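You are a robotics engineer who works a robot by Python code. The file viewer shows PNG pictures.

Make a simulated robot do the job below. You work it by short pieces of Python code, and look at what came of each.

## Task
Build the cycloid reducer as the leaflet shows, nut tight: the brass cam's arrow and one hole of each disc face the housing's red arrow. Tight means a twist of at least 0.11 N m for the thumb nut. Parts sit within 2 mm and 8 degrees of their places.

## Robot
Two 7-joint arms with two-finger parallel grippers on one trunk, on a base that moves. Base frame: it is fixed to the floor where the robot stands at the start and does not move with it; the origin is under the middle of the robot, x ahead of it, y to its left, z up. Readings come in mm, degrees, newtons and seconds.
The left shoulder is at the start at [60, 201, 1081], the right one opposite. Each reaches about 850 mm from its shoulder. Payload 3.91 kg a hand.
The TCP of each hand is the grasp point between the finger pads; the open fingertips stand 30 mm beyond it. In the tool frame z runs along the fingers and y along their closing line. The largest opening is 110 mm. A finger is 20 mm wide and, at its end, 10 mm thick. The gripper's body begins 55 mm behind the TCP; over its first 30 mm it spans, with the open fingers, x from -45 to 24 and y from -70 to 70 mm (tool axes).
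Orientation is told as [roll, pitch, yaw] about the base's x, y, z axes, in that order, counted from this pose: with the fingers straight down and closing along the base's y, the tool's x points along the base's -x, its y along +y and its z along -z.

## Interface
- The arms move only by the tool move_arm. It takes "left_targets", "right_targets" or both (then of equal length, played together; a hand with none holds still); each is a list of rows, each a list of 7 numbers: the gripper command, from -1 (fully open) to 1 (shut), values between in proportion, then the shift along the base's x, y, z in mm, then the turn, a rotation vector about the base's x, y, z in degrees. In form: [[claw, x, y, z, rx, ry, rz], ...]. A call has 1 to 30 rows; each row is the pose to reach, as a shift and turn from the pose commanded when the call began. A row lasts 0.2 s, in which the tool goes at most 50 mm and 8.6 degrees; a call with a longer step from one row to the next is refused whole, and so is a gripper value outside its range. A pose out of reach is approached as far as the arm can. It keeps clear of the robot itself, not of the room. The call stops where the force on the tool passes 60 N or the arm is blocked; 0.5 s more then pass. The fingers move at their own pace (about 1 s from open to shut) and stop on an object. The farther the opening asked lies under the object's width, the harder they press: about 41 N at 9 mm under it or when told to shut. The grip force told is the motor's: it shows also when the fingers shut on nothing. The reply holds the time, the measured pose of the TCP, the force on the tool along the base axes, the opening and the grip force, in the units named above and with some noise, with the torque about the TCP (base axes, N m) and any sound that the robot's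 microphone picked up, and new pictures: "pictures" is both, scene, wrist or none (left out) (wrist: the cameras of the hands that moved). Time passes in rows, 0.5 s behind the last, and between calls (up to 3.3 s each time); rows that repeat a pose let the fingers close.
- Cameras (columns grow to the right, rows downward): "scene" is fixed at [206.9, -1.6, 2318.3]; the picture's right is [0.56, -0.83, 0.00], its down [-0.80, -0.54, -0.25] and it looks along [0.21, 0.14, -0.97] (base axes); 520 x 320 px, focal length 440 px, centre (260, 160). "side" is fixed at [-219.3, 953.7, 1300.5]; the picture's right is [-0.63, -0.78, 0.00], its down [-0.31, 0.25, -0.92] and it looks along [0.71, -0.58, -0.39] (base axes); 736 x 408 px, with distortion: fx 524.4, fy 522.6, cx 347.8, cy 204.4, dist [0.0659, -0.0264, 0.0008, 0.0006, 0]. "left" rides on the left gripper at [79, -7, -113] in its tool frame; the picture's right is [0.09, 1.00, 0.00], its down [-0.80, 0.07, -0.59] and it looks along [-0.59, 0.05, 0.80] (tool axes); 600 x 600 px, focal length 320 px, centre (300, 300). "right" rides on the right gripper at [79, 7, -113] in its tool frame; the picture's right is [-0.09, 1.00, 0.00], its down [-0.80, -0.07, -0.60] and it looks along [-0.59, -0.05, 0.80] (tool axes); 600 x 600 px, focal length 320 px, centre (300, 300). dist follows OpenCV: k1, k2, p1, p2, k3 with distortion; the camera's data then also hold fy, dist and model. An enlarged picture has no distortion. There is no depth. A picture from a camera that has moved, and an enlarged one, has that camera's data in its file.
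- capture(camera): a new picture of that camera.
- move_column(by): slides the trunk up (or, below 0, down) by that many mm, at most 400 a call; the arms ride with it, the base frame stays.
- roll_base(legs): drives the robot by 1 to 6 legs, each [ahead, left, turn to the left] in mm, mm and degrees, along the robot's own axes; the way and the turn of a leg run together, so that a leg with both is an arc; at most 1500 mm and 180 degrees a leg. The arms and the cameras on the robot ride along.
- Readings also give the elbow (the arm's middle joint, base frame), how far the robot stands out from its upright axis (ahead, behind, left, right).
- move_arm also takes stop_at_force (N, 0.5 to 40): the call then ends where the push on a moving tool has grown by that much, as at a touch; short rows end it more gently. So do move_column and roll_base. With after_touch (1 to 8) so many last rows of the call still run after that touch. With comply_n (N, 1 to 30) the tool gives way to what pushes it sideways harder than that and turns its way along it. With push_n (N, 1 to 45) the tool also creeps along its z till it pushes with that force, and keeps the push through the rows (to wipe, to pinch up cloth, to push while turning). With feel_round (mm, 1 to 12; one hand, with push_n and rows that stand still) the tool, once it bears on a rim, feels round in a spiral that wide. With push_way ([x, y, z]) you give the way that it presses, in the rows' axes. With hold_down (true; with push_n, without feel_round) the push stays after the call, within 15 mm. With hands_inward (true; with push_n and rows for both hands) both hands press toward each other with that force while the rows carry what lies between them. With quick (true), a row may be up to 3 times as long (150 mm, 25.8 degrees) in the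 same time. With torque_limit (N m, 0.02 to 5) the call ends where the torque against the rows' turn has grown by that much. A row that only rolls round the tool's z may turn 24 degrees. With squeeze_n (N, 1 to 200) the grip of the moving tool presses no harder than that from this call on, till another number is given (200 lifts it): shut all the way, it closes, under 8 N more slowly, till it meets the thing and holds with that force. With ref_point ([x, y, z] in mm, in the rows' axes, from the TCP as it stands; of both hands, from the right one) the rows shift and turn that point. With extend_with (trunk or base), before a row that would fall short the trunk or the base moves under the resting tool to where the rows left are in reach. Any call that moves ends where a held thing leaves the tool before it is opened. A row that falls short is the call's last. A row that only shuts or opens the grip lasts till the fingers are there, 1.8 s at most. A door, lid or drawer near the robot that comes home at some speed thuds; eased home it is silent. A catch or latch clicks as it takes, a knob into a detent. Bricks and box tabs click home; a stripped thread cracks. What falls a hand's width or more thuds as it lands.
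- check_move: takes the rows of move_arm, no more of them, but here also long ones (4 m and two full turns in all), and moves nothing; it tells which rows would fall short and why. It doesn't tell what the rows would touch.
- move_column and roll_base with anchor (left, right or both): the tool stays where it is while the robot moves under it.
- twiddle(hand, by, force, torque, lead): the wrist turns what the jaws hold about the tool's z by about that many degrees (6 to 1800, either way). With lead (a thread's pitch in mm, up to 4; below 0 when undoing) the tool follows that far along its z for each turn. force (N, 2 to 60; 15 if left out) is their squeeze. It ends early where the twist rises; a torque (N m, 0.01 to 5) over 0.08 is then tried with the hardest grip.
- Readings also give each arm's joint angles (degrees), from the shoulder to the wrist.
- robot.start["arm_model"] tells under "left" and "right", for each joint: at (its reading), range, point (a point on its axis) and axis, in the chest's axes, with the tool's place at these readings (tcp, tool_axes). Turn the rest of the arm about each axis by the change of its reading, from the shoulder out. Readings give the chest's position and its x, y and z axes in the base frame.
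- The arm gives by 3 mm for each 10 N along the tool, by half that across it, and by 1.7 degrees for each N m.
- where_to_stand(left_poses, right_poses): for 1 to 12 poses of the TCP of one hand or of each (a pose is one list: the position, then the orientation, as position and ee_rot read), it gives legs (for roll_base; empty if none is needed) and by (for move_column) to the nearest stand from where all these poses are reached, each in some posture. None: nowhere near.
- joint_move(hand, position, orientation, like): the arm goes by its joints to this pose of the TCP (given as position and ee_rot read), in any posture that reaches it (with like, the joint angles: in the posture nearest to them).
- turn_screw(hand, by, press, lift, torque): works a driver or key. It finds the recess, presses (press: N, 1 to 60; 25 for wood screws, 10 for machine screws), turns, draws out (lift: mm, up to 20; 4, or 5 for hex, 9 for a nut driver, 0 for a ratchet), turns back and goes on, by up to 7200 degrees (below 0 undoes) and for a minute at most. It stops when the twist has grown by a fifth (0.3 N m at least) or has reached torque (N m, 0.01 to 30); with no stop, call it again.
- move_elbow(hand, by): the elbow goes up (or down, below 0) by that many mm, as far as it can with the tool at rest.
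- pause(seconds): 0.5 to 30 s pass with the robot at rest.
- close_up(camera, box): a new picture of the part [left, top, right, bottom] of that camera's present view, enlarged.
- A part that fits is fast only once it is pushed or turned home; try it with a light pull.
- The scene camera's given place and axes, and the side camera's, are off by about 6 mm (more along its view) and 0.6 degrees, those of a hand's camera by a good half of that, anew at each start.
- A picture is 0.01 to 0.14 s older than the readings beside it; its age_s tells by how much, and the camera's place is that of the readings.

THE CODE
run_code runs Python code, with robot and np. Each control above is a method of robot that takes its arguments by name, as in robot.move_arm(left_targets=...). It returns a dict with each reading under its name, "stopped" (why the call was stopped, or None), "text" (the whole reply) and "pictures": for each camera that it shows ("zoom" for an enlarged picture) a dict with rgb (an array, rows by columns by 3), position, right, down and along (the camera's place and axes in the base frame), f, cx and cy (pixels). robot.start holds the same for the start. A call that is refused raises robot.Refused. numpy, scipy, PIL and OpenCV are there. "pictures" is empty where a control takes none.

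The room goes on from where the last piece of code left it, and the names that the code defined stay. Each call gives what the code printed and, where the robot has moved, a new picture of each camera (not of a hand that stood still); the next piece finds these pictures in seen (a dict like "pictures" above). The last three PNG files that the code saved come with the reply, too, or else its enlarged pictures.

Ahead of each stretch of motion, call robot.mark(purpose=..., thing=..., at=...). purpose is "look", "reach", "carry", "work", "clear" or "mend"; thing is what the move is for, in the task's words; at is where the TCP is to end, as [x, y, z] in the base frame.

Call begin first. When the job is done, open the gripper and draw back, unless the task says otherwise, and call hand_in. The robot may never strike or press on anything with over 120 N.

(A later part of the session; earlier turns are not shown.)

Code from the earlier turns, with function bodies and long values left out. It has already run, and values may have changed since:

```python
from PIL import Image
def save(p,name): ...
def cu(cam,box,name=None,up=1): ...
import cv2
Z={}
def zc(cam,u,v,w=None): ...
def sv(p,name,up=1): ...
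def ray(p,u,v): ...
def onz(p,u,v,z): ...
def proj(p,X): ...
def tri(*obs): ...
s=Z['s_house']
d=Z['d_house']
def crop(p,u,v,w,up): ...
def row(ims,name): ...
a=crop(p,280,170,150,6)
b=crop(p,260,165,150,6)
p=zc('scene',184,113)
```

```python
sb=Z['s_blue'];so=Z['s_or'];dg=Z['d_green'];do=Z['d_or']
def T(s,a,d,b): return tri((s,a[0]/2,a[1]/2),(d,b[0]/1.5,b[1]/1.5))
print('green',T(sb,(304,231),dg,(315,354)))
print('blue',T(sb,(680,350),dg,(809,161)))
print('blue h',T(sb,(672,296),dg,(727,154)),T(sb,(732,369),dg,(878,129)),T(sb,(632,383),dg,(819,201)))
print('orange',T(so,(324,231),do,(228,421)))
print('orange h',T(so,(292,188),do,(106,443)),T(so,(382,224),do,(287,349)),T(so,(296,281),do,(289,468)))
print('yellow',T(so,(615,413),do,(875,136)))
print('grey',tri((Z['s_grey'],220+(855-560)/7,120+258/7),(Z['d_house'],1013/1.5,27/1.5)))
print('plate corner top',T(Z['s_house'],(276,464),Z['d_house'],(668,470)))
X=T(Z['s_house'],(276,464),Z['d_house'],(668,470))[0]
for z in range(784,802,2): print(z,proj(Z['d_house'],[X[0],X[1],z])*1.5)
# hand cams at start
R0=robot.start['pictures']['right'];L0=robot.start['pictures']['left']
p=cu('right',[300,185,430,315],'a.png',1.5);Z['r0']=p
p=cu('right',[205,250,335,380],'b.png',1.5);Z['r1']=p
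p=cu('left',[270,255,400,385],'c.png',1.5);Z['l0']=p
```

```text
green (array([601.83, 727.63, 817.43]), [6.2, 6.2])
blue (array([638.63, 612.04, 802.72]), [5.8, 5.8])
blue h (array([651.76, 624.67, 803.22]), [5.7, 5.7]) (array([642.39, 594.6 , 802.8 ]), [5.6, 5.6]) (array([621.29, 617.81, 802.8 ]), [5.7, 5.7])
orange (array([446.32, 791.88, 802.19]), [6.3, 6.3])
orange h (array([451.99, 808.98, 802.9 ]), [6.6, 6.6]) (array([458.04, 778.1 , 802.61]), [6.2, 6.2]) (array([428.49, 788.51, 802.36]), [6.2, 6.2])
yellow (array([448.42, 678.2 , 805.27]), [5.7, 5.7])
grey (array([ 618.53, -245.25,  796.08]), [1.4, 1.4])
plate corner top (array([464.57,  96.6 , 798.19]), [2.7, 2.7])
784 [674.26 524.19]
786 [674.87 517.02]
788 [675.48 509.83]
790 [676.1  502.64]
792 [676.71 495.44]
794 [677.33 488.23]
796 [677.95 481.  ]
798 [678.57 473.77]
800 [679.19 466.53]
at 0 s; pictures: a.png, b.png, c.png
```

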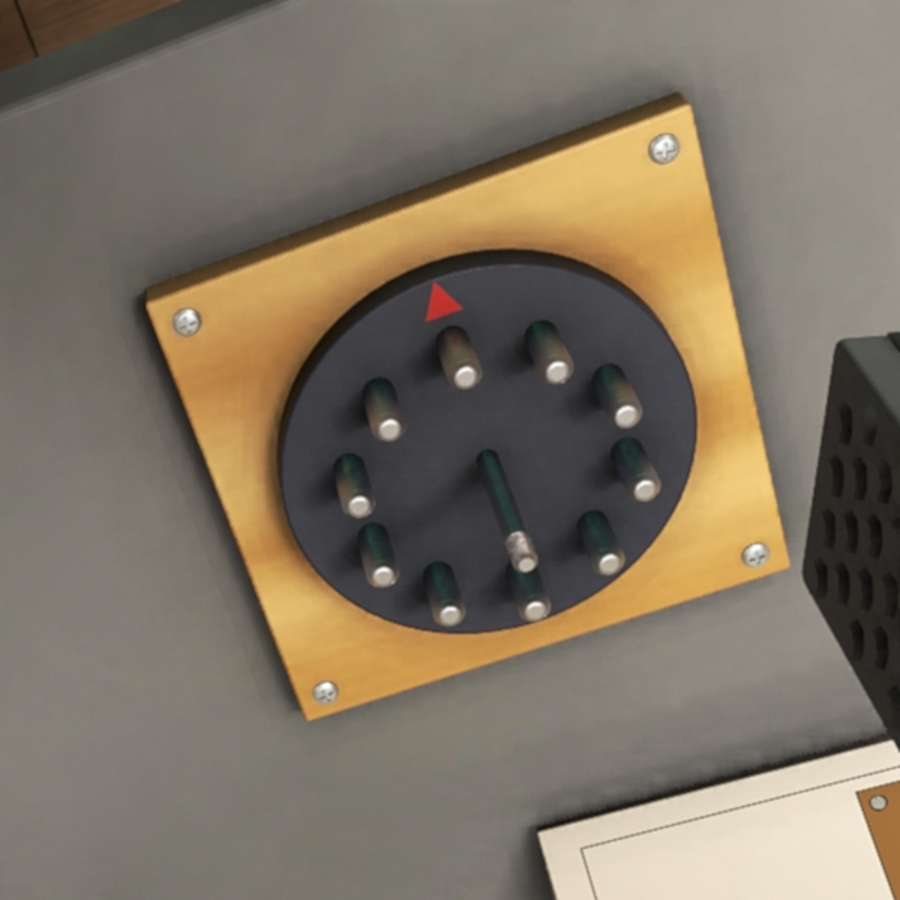

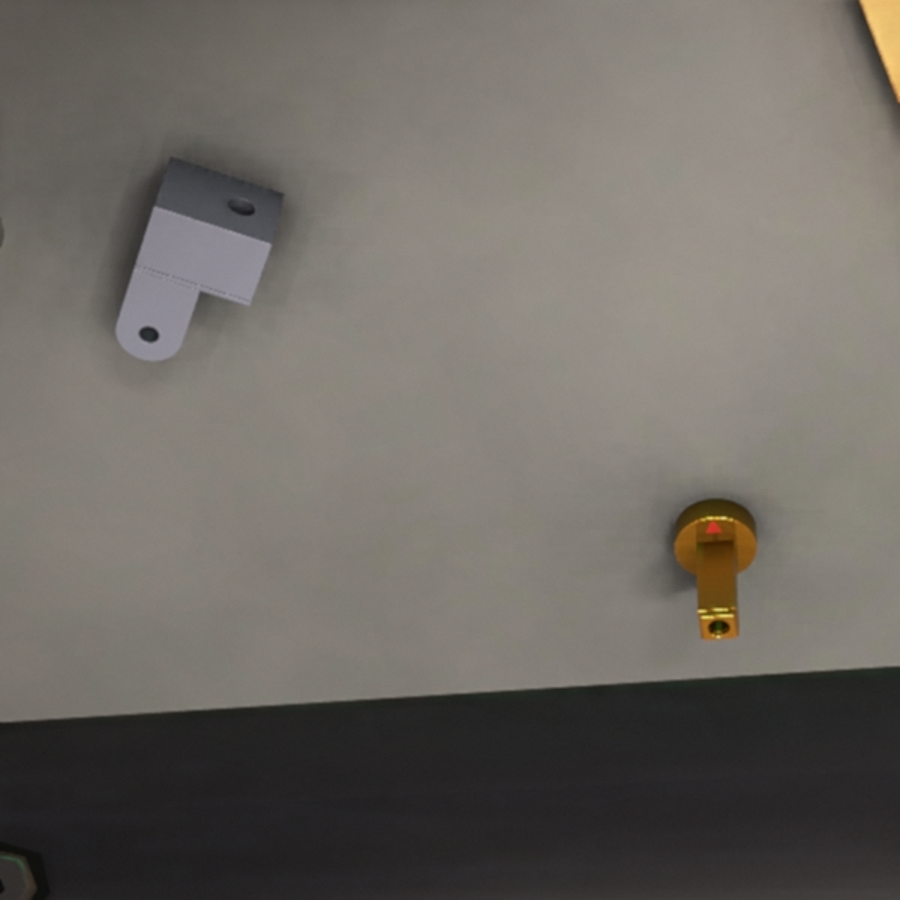

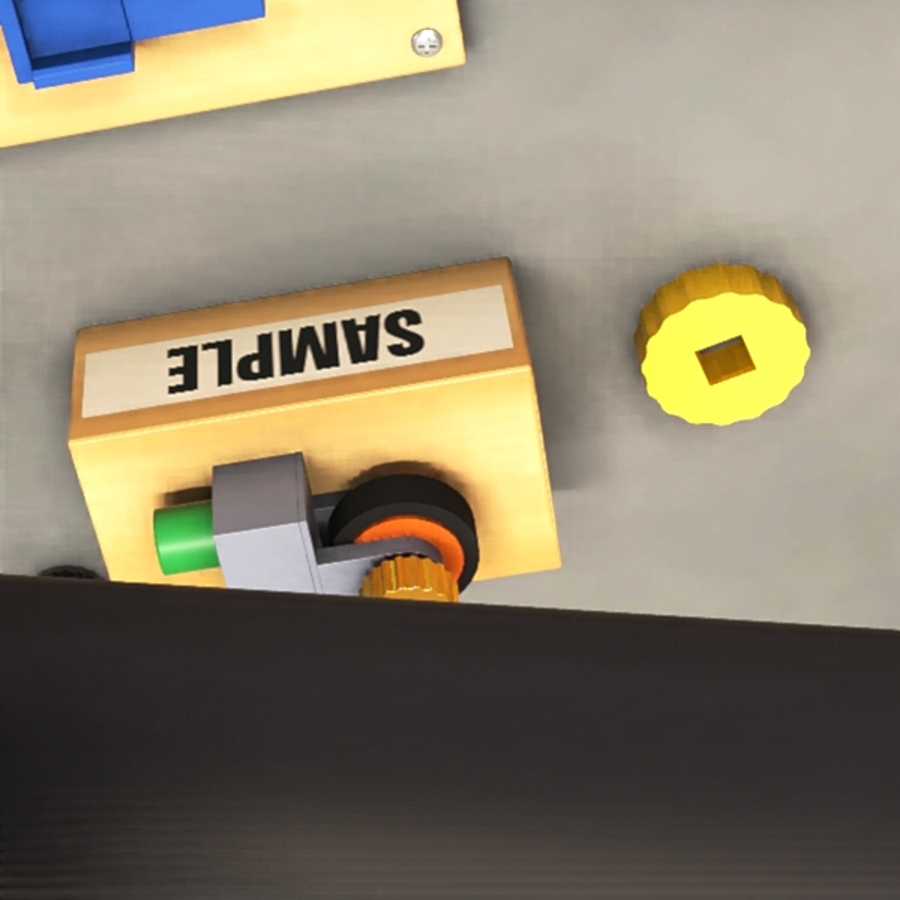

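```python
from PIL import ImageDraw
def ortho(p,c,z,half,res):
    # plan view: up = +x, left = +y
    n=int(2*half/res); ii,jj=np.meshgrid(np.arange(n),np.arange(n),indexing='ij')
    X=np.stack([c[0]+half-(ii+.5)*res,c[1]+half-(jj+.5)*res,np.full(ii.shape,z,float)],-1)
    uv=proj(p,X)-0.5
    return cv2.remap(np.asarray(p['rgb']).astype('uint8'),uv[...,0].astype('float32'),uv[...,1].astype('float32'),cv2.INTER_CUBIC)
def gridimg(a,c,half,res,step):
    im=Image.fromarray(a);dr=ImageDraw.Draw(im,'RGBA')
    for x in np.arange(np.ceil((c[0]-half)/step)*step,c[0]+half,step):
        i=(c[0]+half-x)/res; dr.line([(0,i),(im.width,i)],fill=(255,255,255,60)); dr.text((2,i),str(int(x)),fill=(255,255,0,255))
    for y in np.arange(np.ceil((c[1]-half)/step)*step,c[1]+half,step):
        j=(c[1]+half-y)/res; dr.line([(j,0),(j,im.height)],fill=(255,255,255,60)); dr.text((j,2),str(int(y)),fill=(255,255,0,255))
    return im
S0=robot.start['pictures']['scene']
gridimg(ortho(S0,(350,300),790,750,1.4),(350,300),750,1.4,100).save('a.png')
gridimg(ortho(S0,(350,300),150,750,1.4),(350,300),750,1.4,100).save('b.png')
gridimg(ortho(L0,(350,300),0,750,1.4),(350,300),750,1.4,100).save('c.png')
```

```text
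at 0 s; pictures: a.png, b.png, c.png
```

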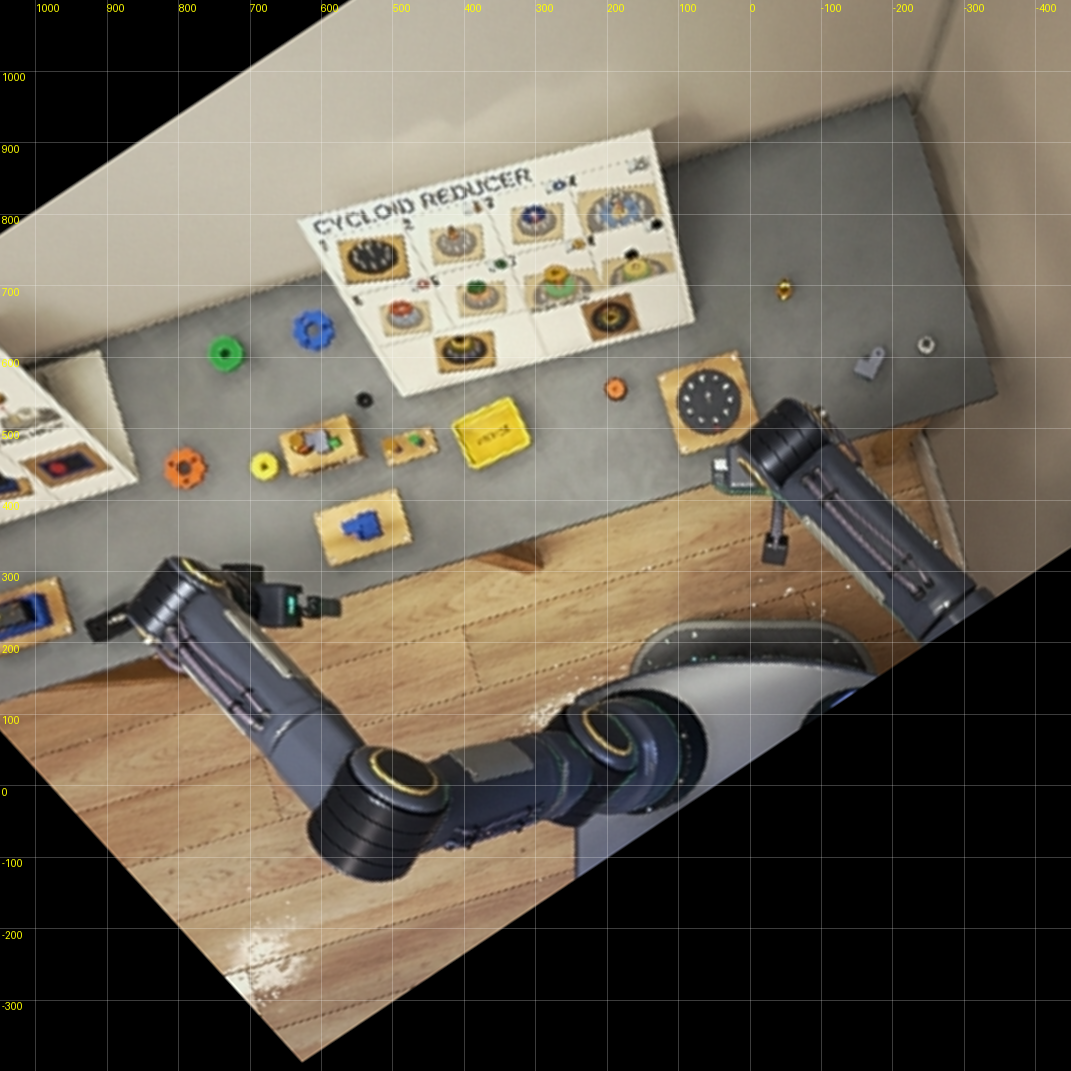

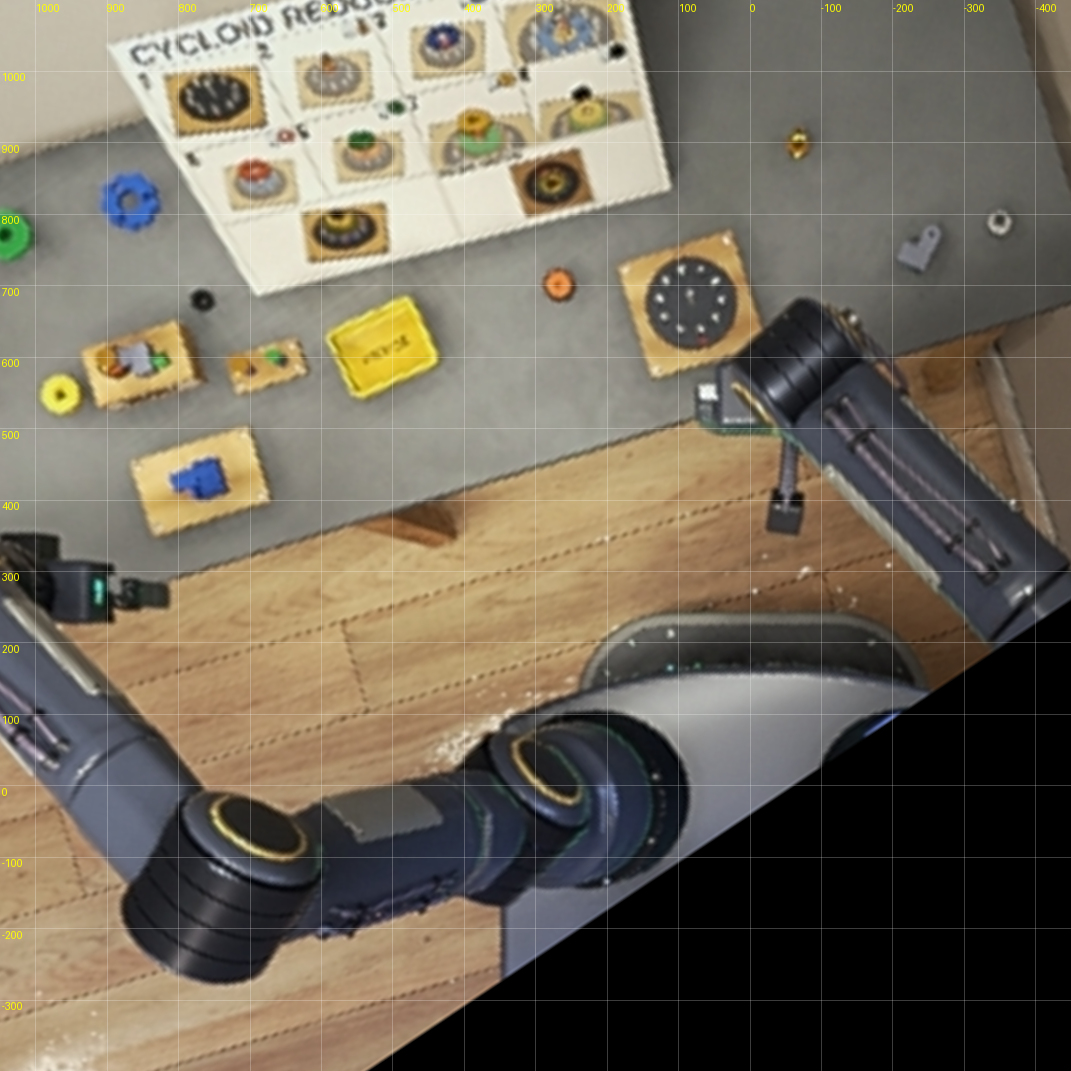

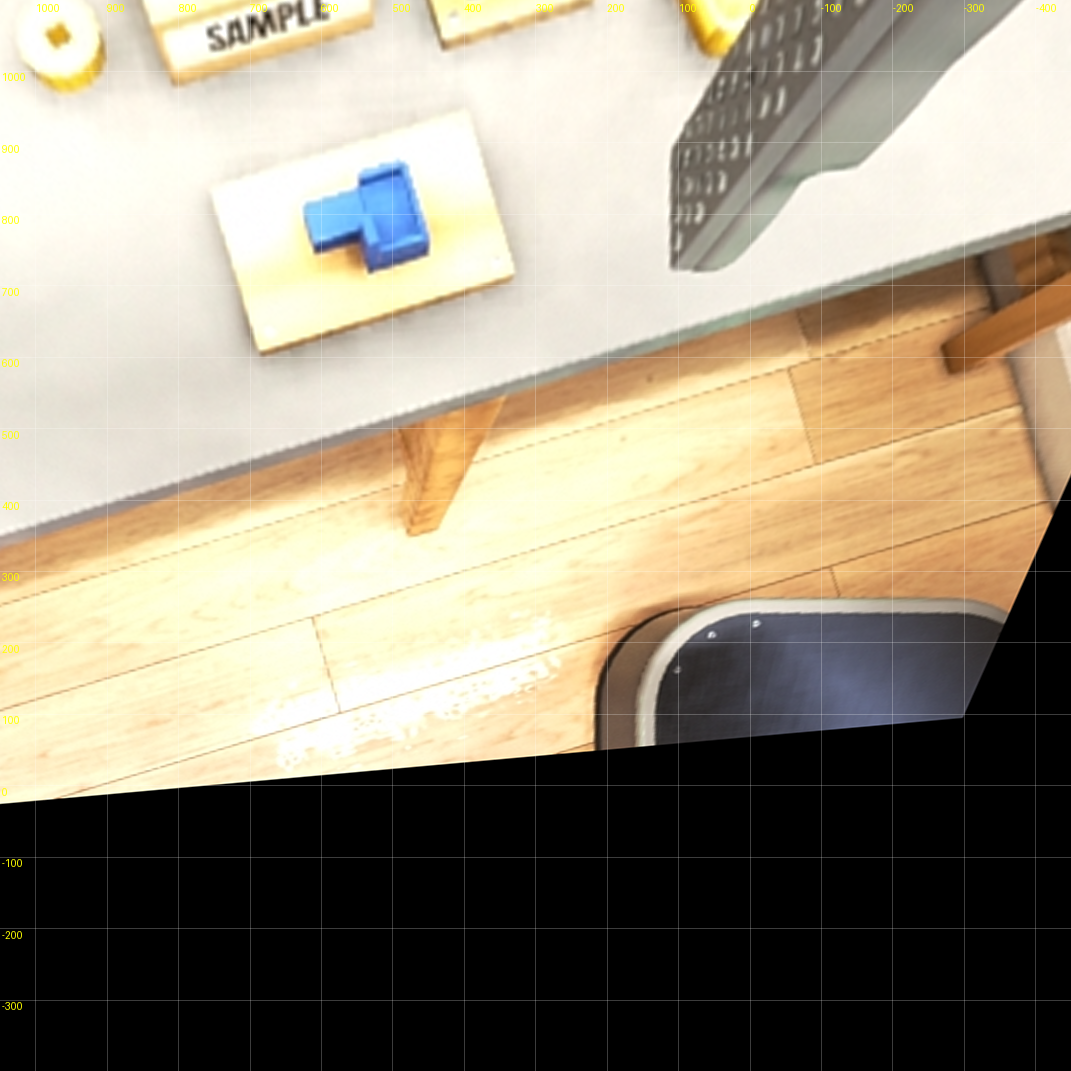

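```python
def ov(p,c,z,half=35,res=0.125,step=10): return gridimg(ortho(p,c,z,half,res),c,half,res,step)
ZT=790
cb=onz(sb,340,175,ZT+7); co=onz(so,162,115.5,ZT+7); cg=onz(sb,152,115.5,ZT+21); cy=onz(so,307.5,206.5,ZT+10)
cc=onz(Z['s_cam'],220+255/7,120+290/7,ZT+7); cgr=onz(Z['s_grey'],220+280/7,120+275/7,ZT+7)
pn=zc('scene',184,113); cn=onz(pn,210+452/6,110+283/6,ZT+9)
print(cb,co,cg,cy,cc,cgr,cn)
row([ov(sb,cb,ZT+7),ov(so,co,ZT+7),ov(sb,cg,ZT+21)],'a.png')
row([ov(so,cy,ZT+10,25,.1),ov(Z['s_cam'],cc,ZT+7,20,.08),ov(Z['s_grey'],cgr,ZT+7,20,.08)],'b.png')
ch=onz(Z['s_house'],526/2,319/2,824)
row([ov(Z['s_house'],ch,824,50,.14),ov(Z['r0'],ch,824,50,.14)],'c.png'); print(ch)
```

```text
[636.44 609.16 797.  ] [443.46 788.47 797.  ] [599.74 724.69 811.  ] [445.56 675.51 800.  ] [691.7  -47.74 797.  ] [ 615.12 -245.49  797.  ] [539.04 538.11 799.  ]
[533.61  56.63 824.  ]
at 0 s; pictures: a.png, b.png, c.png
```

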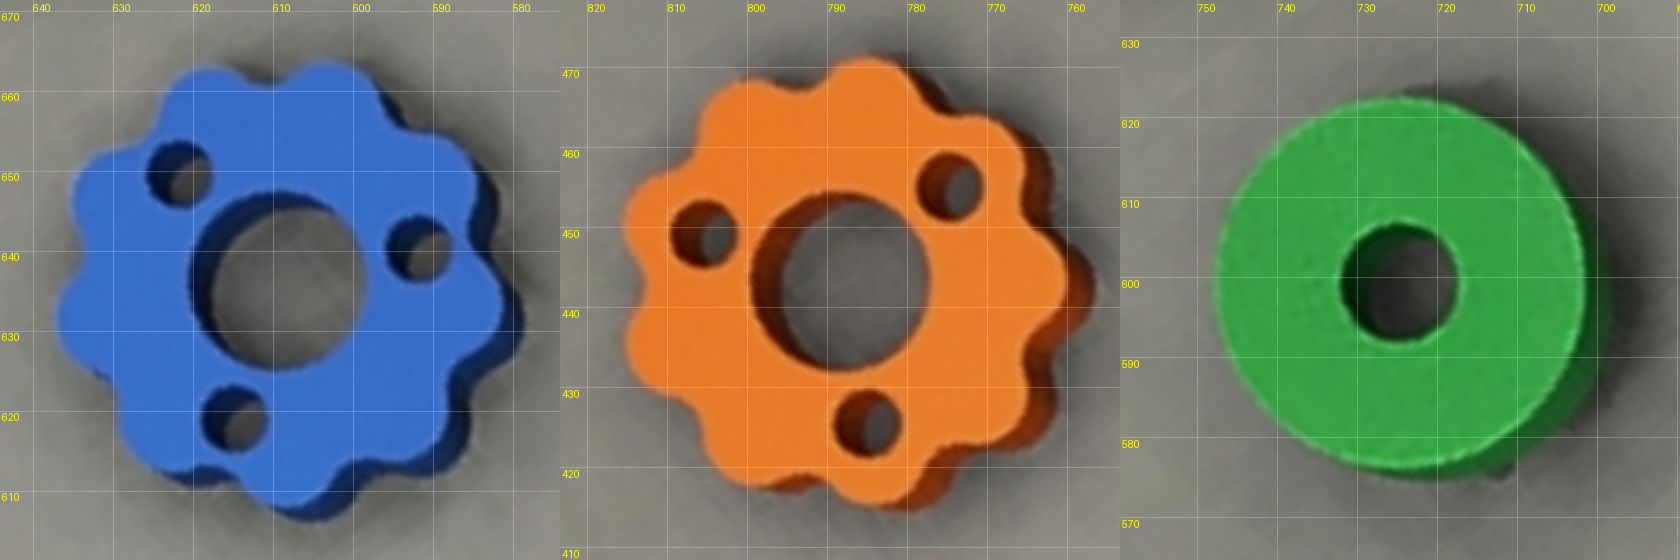

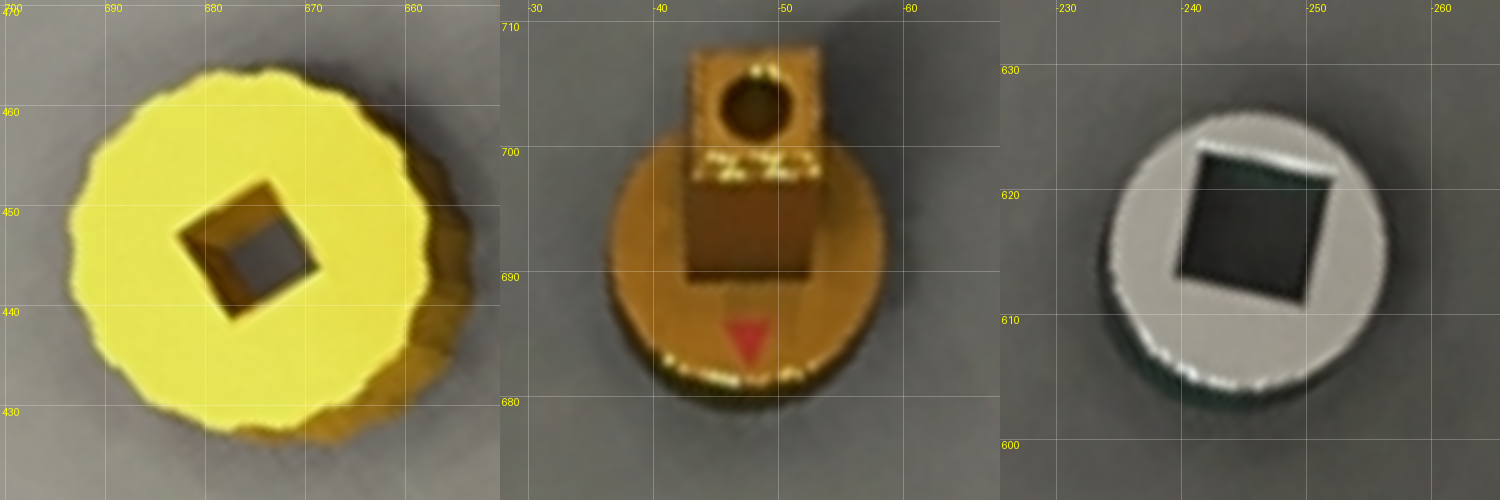

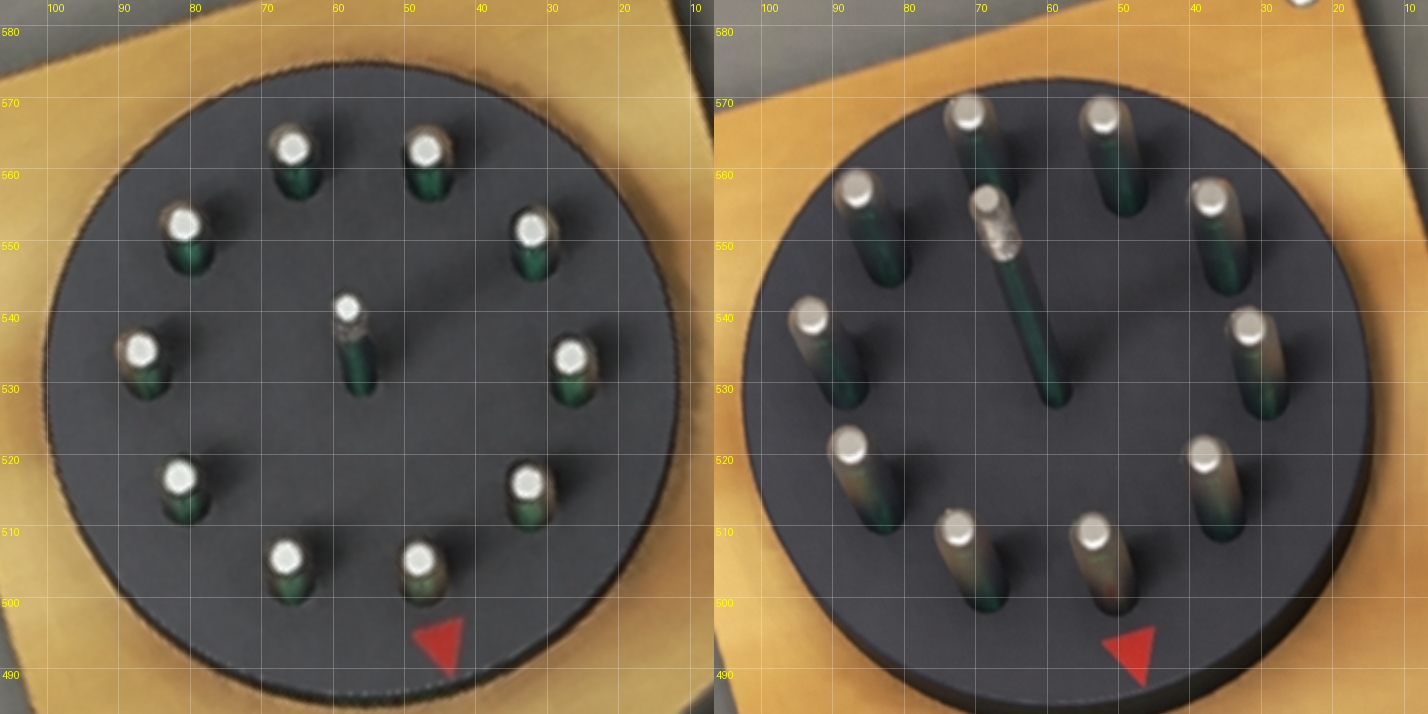

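```python
import time
t0=time.time()
for i in range(6):
    r=robot.capture(camera='right'); p=r['pictures']['right']
    print(p['position'],np.round(p['along'],4).tolist(),np.round(p['right'],4).tolist())
print(r.keys(), r['text'], time.time()-t0)
# green pins
for uv in [(376,490),(229,468)]:
    X=onz(dg,uv[0]/1.5,uv[1]/1.5,796); c=onz(dg,315/1.5,354/1.5,817.4); d_=X-c; print(d_,np.hypot(*d_[:2]),np.degrees(np.arctan2(d_[1],d_[0])))
X=onz(sb,289/2,311/2,790.5); d_=X-cg; print(d_,np.hypot(*d_[:2]),np.degrees(np.arctan2(d_[1],d_[0])))
print(robot.where_to_stand(left_poses=[[536,58,860,0,0,17],[602,728,830,0,0,17],[638,612,823,0,0,-17],[446,792,823,0,0,17]],right_poses=[[536,58,860,0,0,17],[694,-46,840,0,0,0],[618,-245,823,0,0,77]])['text'])
```

```text
[ 297.3  -24.7 1246.7] [0.5922, -0.0533, -0.8041] [0.0891, 0.996, -0.0004]
[ 297.3  -24.7 1246.7] [0.5922, -0.0533, -0.8041] [0.0891, 0.996, -0.0004]
[ 297.3  -24.7 1246.7] [0.5922, -0.0533, -0.8041] [0.0891, 0.996, -0.0004]
[ 297.3  -24.7 1246.7] [0.5922, -0.0533, -0.8041] [0.0891, 0.996, -0.0004]
[ 297.3  -24.7 1246.7] [0.5922, -0.0533, -0.8041] [0.0891, 0.996, -0.0004]
[ 297.3  -24.7 1246.7] [0.5922, -0.0533, -0.8041] [0.0891, 0.996, -0.0004]
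dict_keys(['stopped', 'text', 'taken', 'pictures']) taken 6.139023303985596
[-19.76  -1.38 -21.4 ] 19.807436426902356 -176.00913907512907
[  5.76  17.84 -21.4 ] 18.74239696890754 72.10962838678824
[-19.18  -2.81 -20.5 ] 19.389236654635056 -171.66043251140624
legs: [[225.0, 150.0, 0.0]]
by: 0.0
at 0 s; pictures: scene, side
```

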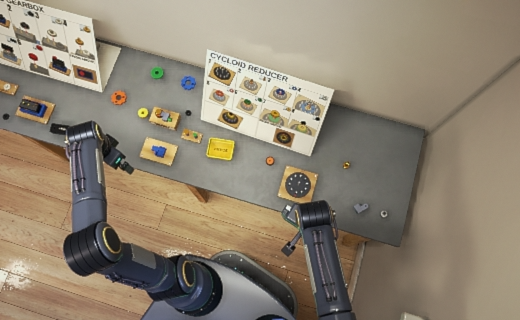

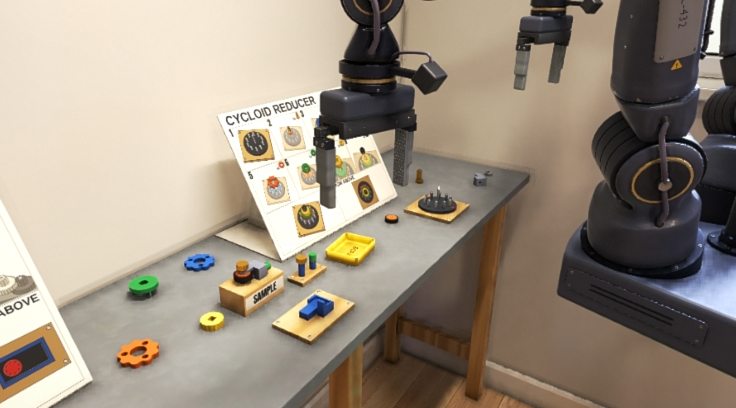

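```python
from scipy.spatial.transform import Rotation as Rot
from scipy.optimize import least_squares
R0m=np.diag([-1.,1,-1])
def Rtool(rpy): return Rot.from_euler('xyz',rpy,degrees=True).as_matrix()@R0m
def Rz(a): return Rot.from_euler('z',a,degrees=True).as_matrix()
AM=robot.start['arm_model']
def fk(h,q):
    m=AM[h];R=np.eye(3);t=np.zeros(3);pts=[]
    for i in range(7):
        a=np.array(m['axis'][i]);a=a/np.linalg.norm(a);p=np.array(m['point'][i])
        pts.append(R@p+t)
        Ri=Rot.from_rotvec(a*np.radians(q[i]-m['at'][i])).as_matrix()
        t=R@(p-Ri@p)+t;R=R@Ri
    return R@np.array(m['tcp'])+t,R@np.array(m['tool_axes']).T,pts
def ik(h,P,yaw,base,q0=None):
    m=AM[h];q0=np.array(m['at'] if q0 is None else q0,float)
    Rb=Rz(base[2]);Pc=Rb.T@(np.array(P)-[base[0],base[1],1081]);Rc=Rb.T@Rtool([0,0,yaw])
    def f(q):
        p,R,_=fk(h,q)
        return np.r_[p-Pc,Rot.from_matrix(R@Rc.T).as_rotvec()*300,0.02*(q[2]-m['at'][2])]
    rg=np.array(m['range']);s=least_squares(f,q0,bounds=(rg[:,0],rg[:,1]))
    e=Rb@fk(h,s.x)[2][3]+[base[0],base[1],1081]
    return s.x.round(0),round(np.linalg.norm(s.fun[:6]),1),(Rz(-17)@e).round(0)
base=(120,172,17)
for h,P,y in [('right',[694,-46,840],0),('right',[536,58,850],17),('right',[536,58,920],17),('right',[618,-245,823],47),('right',[536,58,850],-103),
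  ('left',[638,612,823],-17),('left',[638,612,950],-17),('left',[536,58,855],17),('left',[536,58,855],-23),('left',[536,58,930],-23),('left',[602,728,835],8),('left',[602,728,950],8),('left',[446,792,823],11),('left',[540,540,823],17)]:
    print(h,P,y,ik(h,P,y,base))
# leaflet corners
S=cu('scene',[195,45,345,160]);D=cu('side',[215,85,405,265])
print('top-left',tri((S,86,12),(D,159,67)),'bottom-left',tri((S,67,208),(D,305,397)),'bottom-right',tri((S,374,308),(D,565,252)))
```

```text
right [694, -46, 840] 0 (array([ 20.,  44.,  -3.,  90., -25.,  41.,  13.]), np.float64(0.0), array([ 446., -232., 1280.]))
right [536, 58, 850] 17 (array([  4.,  35.,  -3., 124., -45.,  26.,  35.]), np.float64(0.0), array([ 419., -180., 1336.]))
right [536, 58, 920] 17 (array([ -1.,  23.,  -3., 123., -32.,  37.,  24.]), np.float64(0.0), array([ 357., -178., 1373.]))
right [618, -245, 823] 47 (array([ 47.,  38.,  -3.,  91., -19.,  37., -65.]), np.float64(0.0), array([ 368., -307., 1278.]))
right [536, 58, 850] -103 (array([  4.,  35.,  -3., 124., -45.,  26., 155.]), np.float64(0.0), array([ 419., -180., 1336.]))
left [638, 612, 823] -17 (array([  4.,  66., -10.,  57., -13.,  56., -35.]), np.float64(0.0), array([ 532.,  396., 1204.]))
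left [638, 612, 950] -17 (array([ -1.,  54., -10.,  56., -12.,  69., -35.]), np.float64(0.0), array([ 498.,  394., 1268.]))
left [536, 58, 855] 17 (array([-59.,  75., -10.,  71.,  -2.,  50.,  56.]), np.float64(0.0), array([ 394.,   98., 1259.]))
left [536, 58, 855] -23 (array([-59.,  75., -10.,  71.,  -2.,  50.,  16.]), np.float64(0.0), array([ 394.,   98., 1259.]))
left [536, 58, 930] -23 (array([-60.,  67., -10.,  70.,  -2.,  59.,  16.]), np.float64(0.0), array([ 380.,  120., 1296.]))
left [602, 728, 835] 8 (array([ 15.,  66., -10.,  46., -11.,  62., -23.]), np.float64(0.0), array([ 521.,  452., 1186.]))
left [602, 728, 950] 8 (array([ 11.,  56., -10.,  45., -11.,  74., -23.]), np.float64(0.0), array([ 498.,  447., 1241.]))
left [446, 792, 823] 11 (array([ 29.,  51., -10.,  71., -11.,  47., -33.]), np.float64(0.0), array([ 454.,  521., 1239.]))
left [540, 540, 823] 17 (array([ -1.,  52., -10.,  91., -20.,  37.,  11.]), np.float64(0.0), array([ 491.,  395., 1278.]))
top-left (array([ 689.29,  523.08, 1063.69]), [4.4, 4.4]) bottom-left (array([544.71, 487.08, 801.34]), [5.0, 5.0]) bottom-right (array([654.06,  77.65, 794.48]), [2.4, 2.4])
at 0 s; pictures: 038_zoom.png, 039_zoom.png
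```

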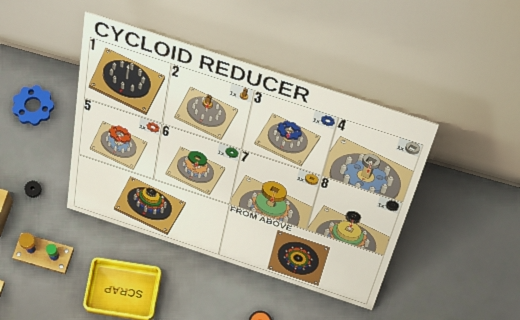

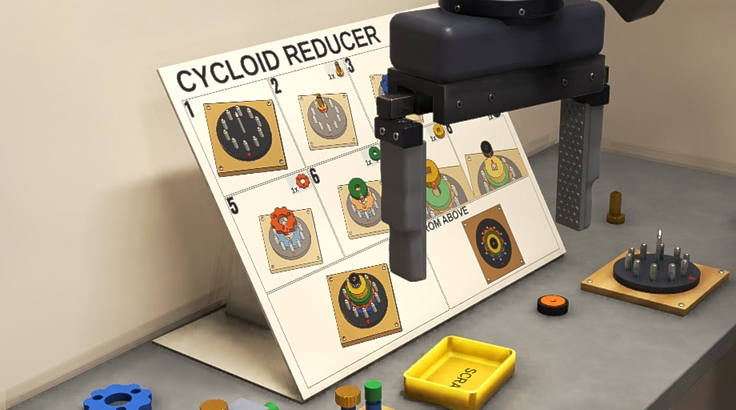

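```python
LOG=[]
ST={}
def upd(r):
    for k,v in r.items():
        if k not in('pictures','text'): ST[k]=v
    LOG.append({k:v for k,v in r.items() if k!='pictures'})
    return r
upd(robot.start)
robot.mark(purpose='reach',thing='brass cam',at=[694,-46,840])
r=upd(robot.roll_base(legs=[[145,153,17]])); print(r['text'])
```

```text
t: 2.0
left_position: [190.0, 765.8, 1081.3]
left_ee_rot: [-0.1, 0.2, 17.1]
left_wrist_force: [-0.1, 0.1, -0.1]
left_wrist_torque: [0.0, -0.01, 0.03]
left_opening: 110.1
left_gripper_force: 0.0
left_joint angles: [43.5, -0.6, -10.3, 95.5, -12.6, 69.1, -51.0]
left_elbow: [81.5, 495.8, 1399.0]
right_position: [487.4, 255.4, 1134.2]
right_ee_rot: [-0.1, 0.1, 17.1]
right_wrist_force: [0.2, -0.4, -0.8]
right_wrist_torque: [-0.01, -0.02, 0.04]
right_opening: 109.9
right_gripper_force: 0.1
right_joint angles: [-40.9, 20.5, -3.5, 94.6, -14.9, 78.0, 42.3]
right_elbow: [333.0, -8.8, 1402.2]
trunk travel left (down, up): [-525.0, 65.0]
robot x, y, heading: [119.0, 173.8, 17.0]
stands out: [430.0, 287.0, 613.0, 304.0]
chest position: [120.9, 176.9, 1081.9]
chest axes: [[0.9556, 0.2948, -0.0013], [-0.2948, 0.9556, -0.0013], [0.0009, 0.0016, 1.0]]
at 2 s; pictures: scene, right, left, side
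```

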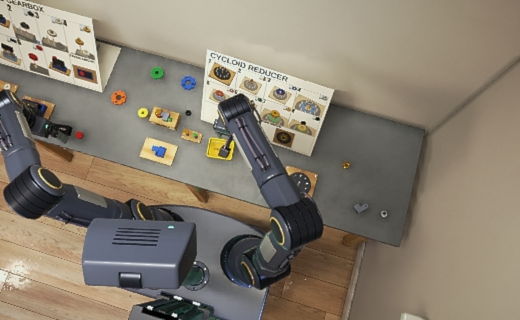

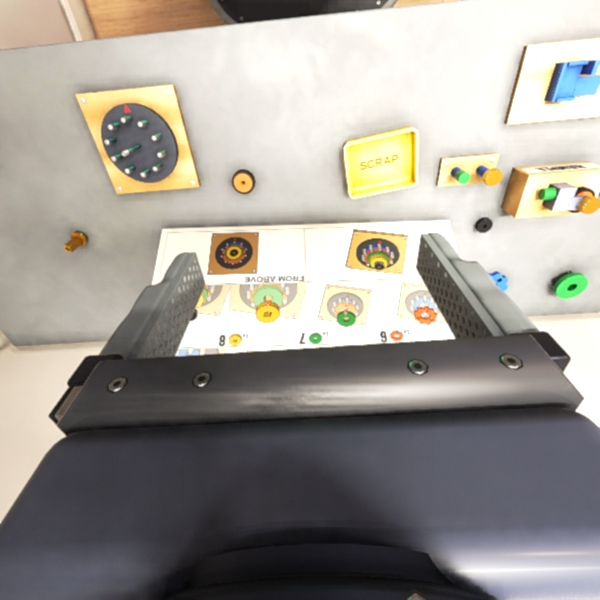

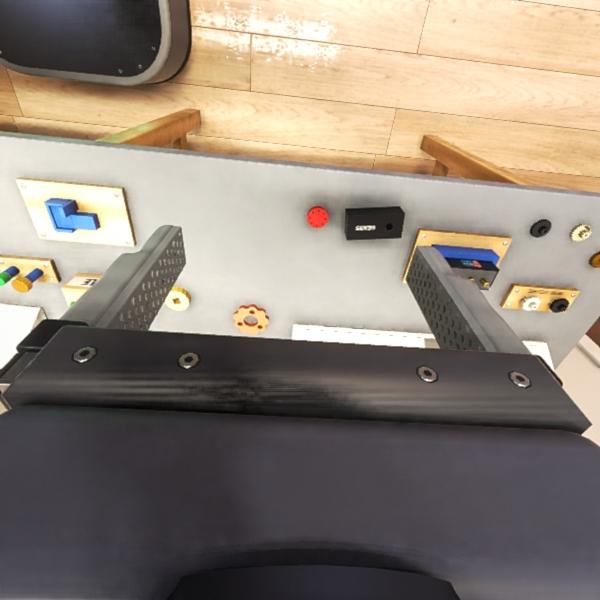

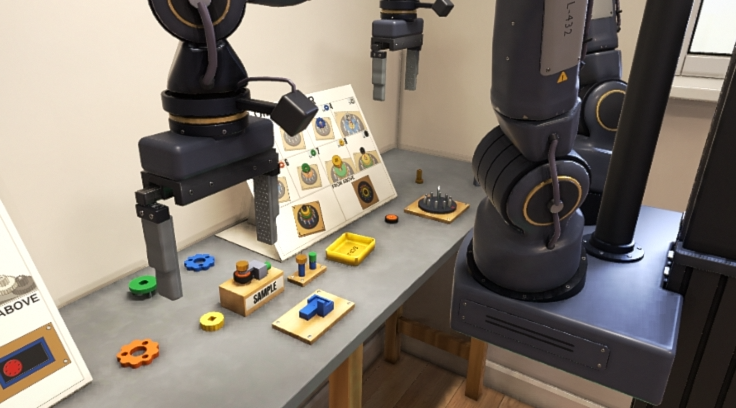

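```python
V={}
def hz(h,X,size,key=None):
    # zoom of hand camera h around world point X, size = box side in px
    full=ST.get('cam_'+h)
    full=robot.capture(camera=h)['pictures'][h]
    u,v=proj(full,X); u=min(max(u,size/2),600-size/2); v=min(max(v,size/2),600-size/2)
    p=cu(h,[u-size/2,v-size/2,u+size/2,v+size/2]); p['hand']=h
    p['tcp']=np.array(ST[h+'_position']);p['rot']=np.array(ST[h+'_ee_rot']);p['open']=ST[h+'_opening']
    if key: V[key]=p
    return p
for k in('r0','r1'): Z[k].update(hand='right',tcp=np.array(robot.start['right_position']),rot=np.array(robot.start['right_ee_rot']))
V['h0']=Z['r0'];V['c0']=Z['r1']
a=hz('right',[536,58,810],130,'h1'); b=hz('right',[694,-46,800],100,'c1')
row([Image.fromarray(a['rgb']),Image.fromarray(b['rgb'])],'a.png')
p=cu('right',[185,215,305,335]); q=cu('right',[300,215,440,355])
row([Image.fromarray(p['rgb']).rotate(180).resize((900,900),Image.BICUBIC),Image.fromarray(q['rgb']).rotate(180).resize((900,900),Image.BICUBIC)],'b.png')
V['Lor1']=hz('left',[446,792,797],100);V['Lye1']=hz('left',[448,678,797],100)
row([Image.fromarray(V['Lor1']['rgb']),Image.fromarray(V['Lye1']['rgb'])],'c.png')
```

```text
at 2 s; pictures: a.png, b.png, c.png
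```

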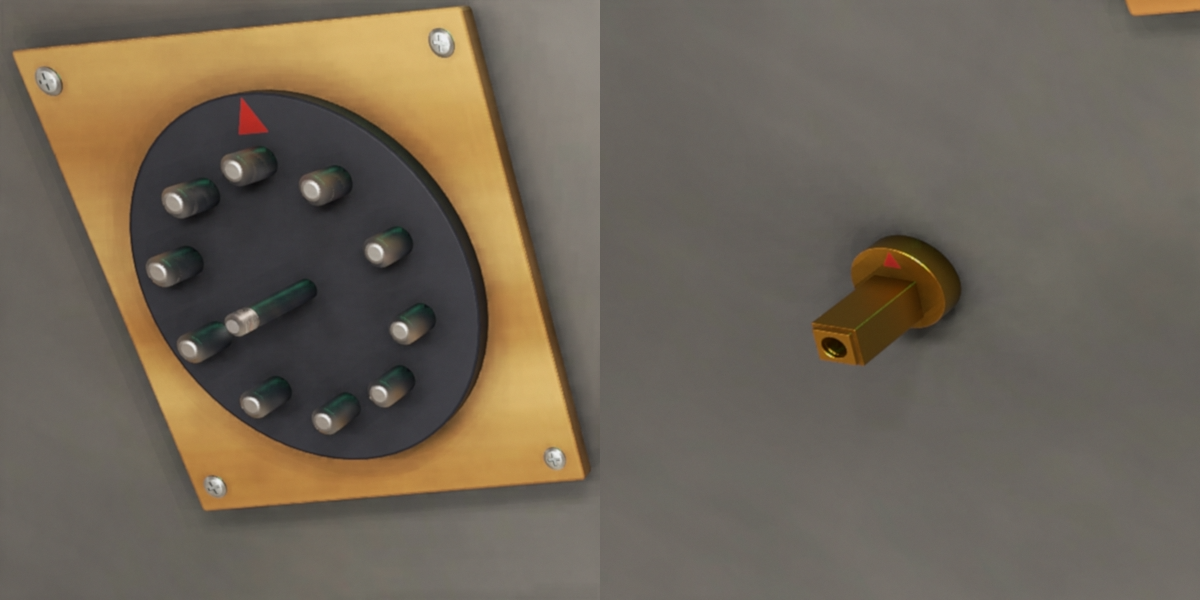

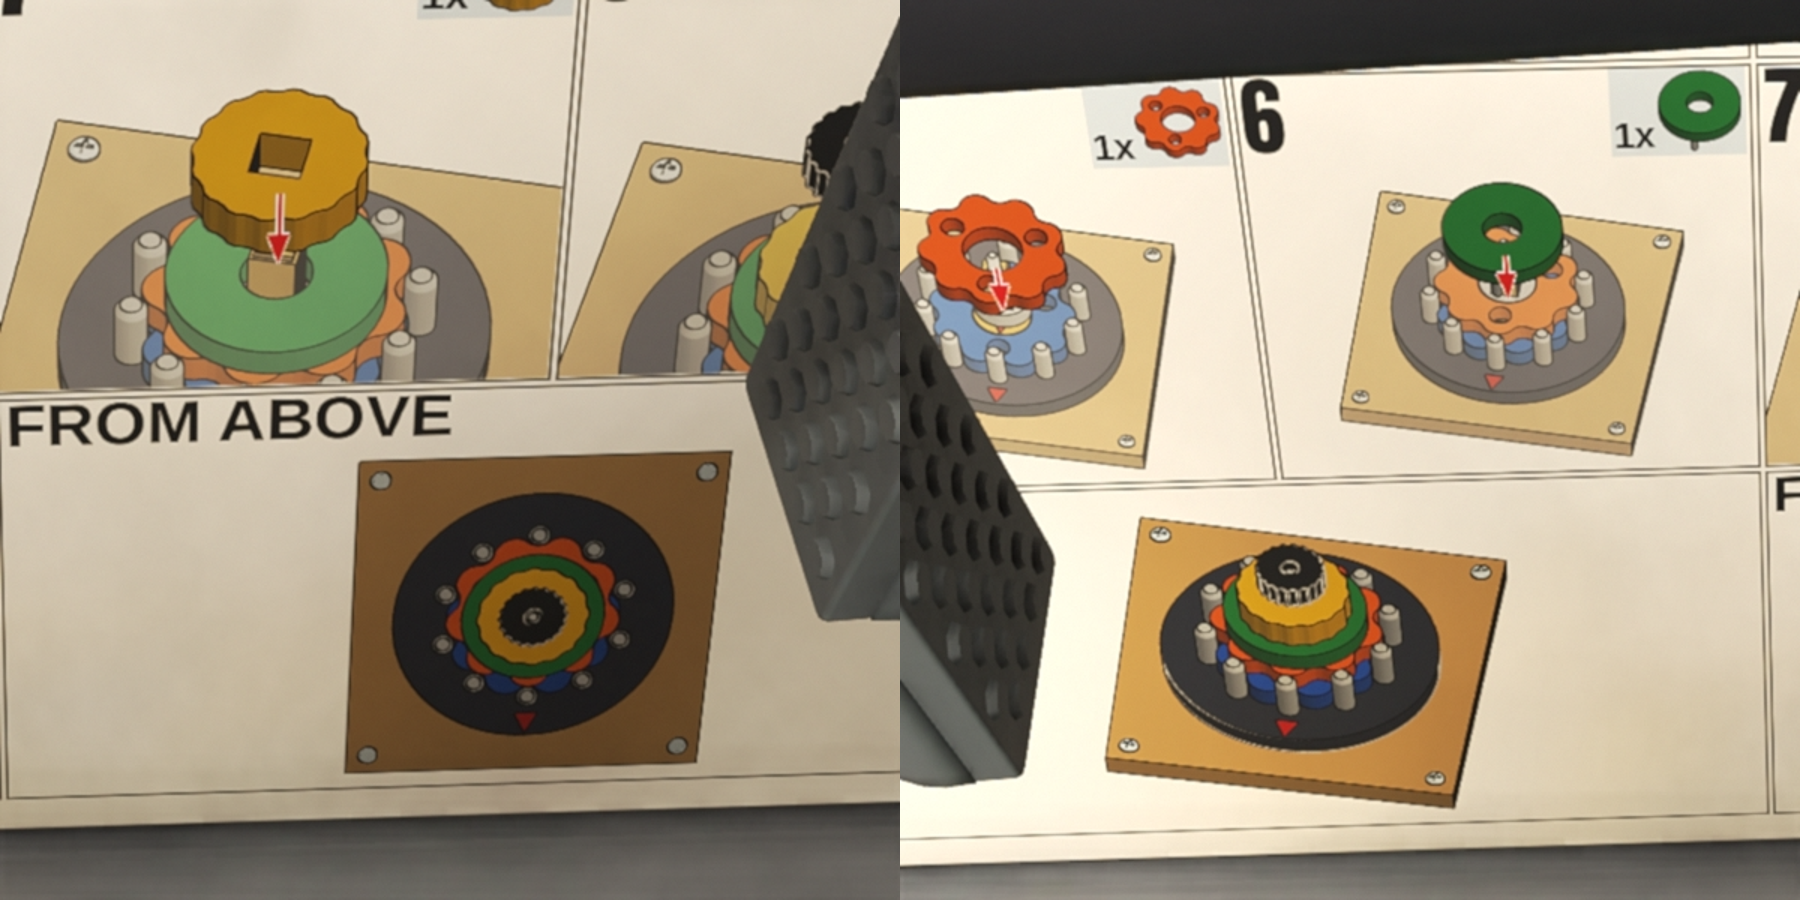

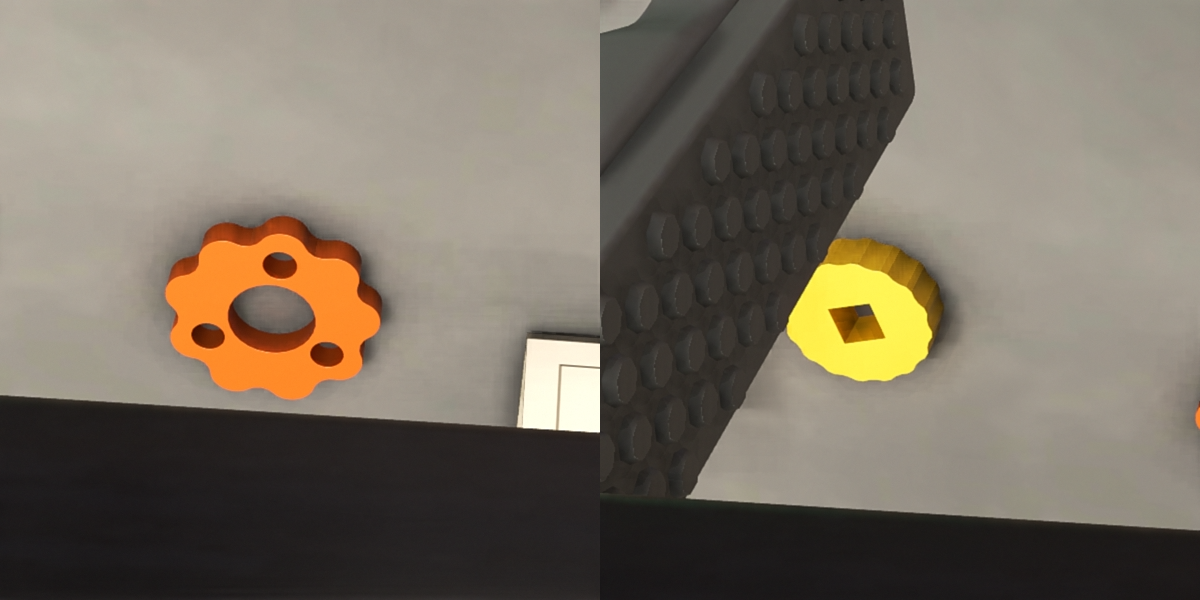

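```python
CMD={h:[np.array(ST[h+'_position'],float),Rtool(ST[h+'_ee_rot'])] for h in('left','right')}
GR={'left':-1.,'right':-1.}
def g_of(w): return float(np.clip(1-w/55,-1,1))
def sync(h): CMD[h]=[np.array(ST[h+'_position'],float),Rtool(ST[h+'_ee_rot'])]
def rpy_of(R): return Rot.from_matrix(R@R0m).as_euler('xyz',degrees=True)
def mkrows(h,P,R=None,via=(),g=None,vmax=42,wmax=7.8,n=None,turn=None,gspan=(0,1),rspan=(0,1),corner=40):
    P0,R0_=CMD[h]; P=np.array(P,float)
    pts=np.array([P0]+[np.array(v,float) for v in via]+[P])
    dense=[pts[0]]
    for i in range(1,len(pts)-1):
        a,b,c=pts[i-1],pts[i],pts[i+1]
        la=np.linalg.norm(a-b);lc=np.linalg.norm(c-b)
        pa=b+(a-b)/la*min(corner,la/2);pc=b+(c-b)/lc*min(corner,lc/2)
        for s in np.linspace(0,1,20): dense.append((1-s)**2*pa+2*s*(1-s)*b+s*s*pc)
    dense.append(pts[-1]);dense=np.array(dense)
    L=np.r_[0,np.cumsum(np.linalg.norm(np.diff(dense,axis=0),axis=1)+1e-9)]
    if R is None: rv=np.zeros(3)
    else: rv=Rot.from_matrix(R@R0_.T).as_rotvec(degrees=True)
    def prof(n):
        k=np.arange(n)+.5; v=np.minimum(1,np.minimum(k,n-k)/min(2.5,n/2+.01)); return np.cumsum(v)/v.sum()
    def fr(s,sp): return np.clip((s-sp[0])/(sp[1]-sp[0]),0,1)
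    if n is None:
        for n in range(1,61):
            s=np.r_[0,prof(n)]
            if np.diff(s).max()*L[-1]<=vmax and np.diff(fr(s,rspan)).max()*np.linalg.norm(rv)<=wmax: break
    s=prof(n); g0=GR[h]; g=g0 if g is None else g
    rows=[]
    for si in s:
        p=np.array([np.interp(si*L[-1],L,dense[:,k]) for k in range(3)])-P0
        rows.append([float(g0+(g-g0)*fr(si,gspan))]+[round(float(x),3) for x in p]+[round(float(x),3) for x in rv*fr(si,rspan)])
    return rows
def brief(r,h):
    print('t',r['t'],'stopped:',r['stopped'],'|',h,r[h+'_position'],r[h+'_ee_rot'],'F',r[h+'_wrist_force'],'T',r[h+'_wrist_torque'],'open',r[h+'_opening'],'gf',r[h+'_gripper_force'])
    print('   cmd',CMD[h][0],rpy_of(CMD[h][1]),'q',r[h+'_joint angles'],'elbow',r[h+'_elbow'])
    known=('t:','left_','right_','trunk travel','robot x','stands out','chest ')
    for ln in r['text'].split('\n'):
        if ln and not ln.startswith(known): print('   >',ln)
def play(h,rows,**kw):
    r=upd(robot.move_arm(**{h+'_targets':rows},**kw))
    last=rows[-1];GR[h]=last[0]
    if r['stopped'] or 'push_n' in kw or 'comply_n' in kw: sync(h)
    else: CMD[h]=[CMD[h][0]+np.array(last[1:4]),Rot.from_rotvec(last[4:7],degrees=True).as_matrix()@CMD[h][1]]
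    brief(r,h); return r
def go(h,P,yaw=None,w=None,mk={},R=None,**kw):
    if R is None and yaw is not None: R=Rtool([0,0,yaw])
    return play(h,mkrows(h,P,R,g=None if w is None else g_of(w),**mk),**kw)
print(tri((V['c0'],719/1.5,628/1.5),(V['c1'],234,347)), tri((V['h0'],526/1.5,564/1.5),(V['h1'],234,325)))
robot.mark(purpose='reach',thing='brass cam',at=[694,-46,842])
r=go('right',[590,50,985],8,60)
a=hz('right',[536,58,810],230,'h2'); b=hz('right',[694,-46,805],100,'c2')
row([Image.fromarray(a['rgb']),Image.fromarray(b['rgb'])],'a.png')
```

```text
(array([691.22, -44.02, 832.73]), [1.4, 1.4]) (array([532.73,  61.15, 858.5 ]), [1.6, 1.6])
t 5.4 stopped: None | right [591.8, 50.5, 984.1] [-0.2, 0.0, 8.0] F [0.2, -0.7, 0.1] T [0.02, 0.01, -0.01] open 59.8 gf 0.0
   cmd [590.  50. 985.] [-0.  0.  8.] q [-11.9, 20.0, -17.4, 110.0, -18.6, 50.7, 16.7] elbow [368.4, -51.8, 1388.0]
   > right joints allow a turn about the tool's z of: [230.0, -200.0]
at 5 s; pictures: scene, right, side, a.png
```

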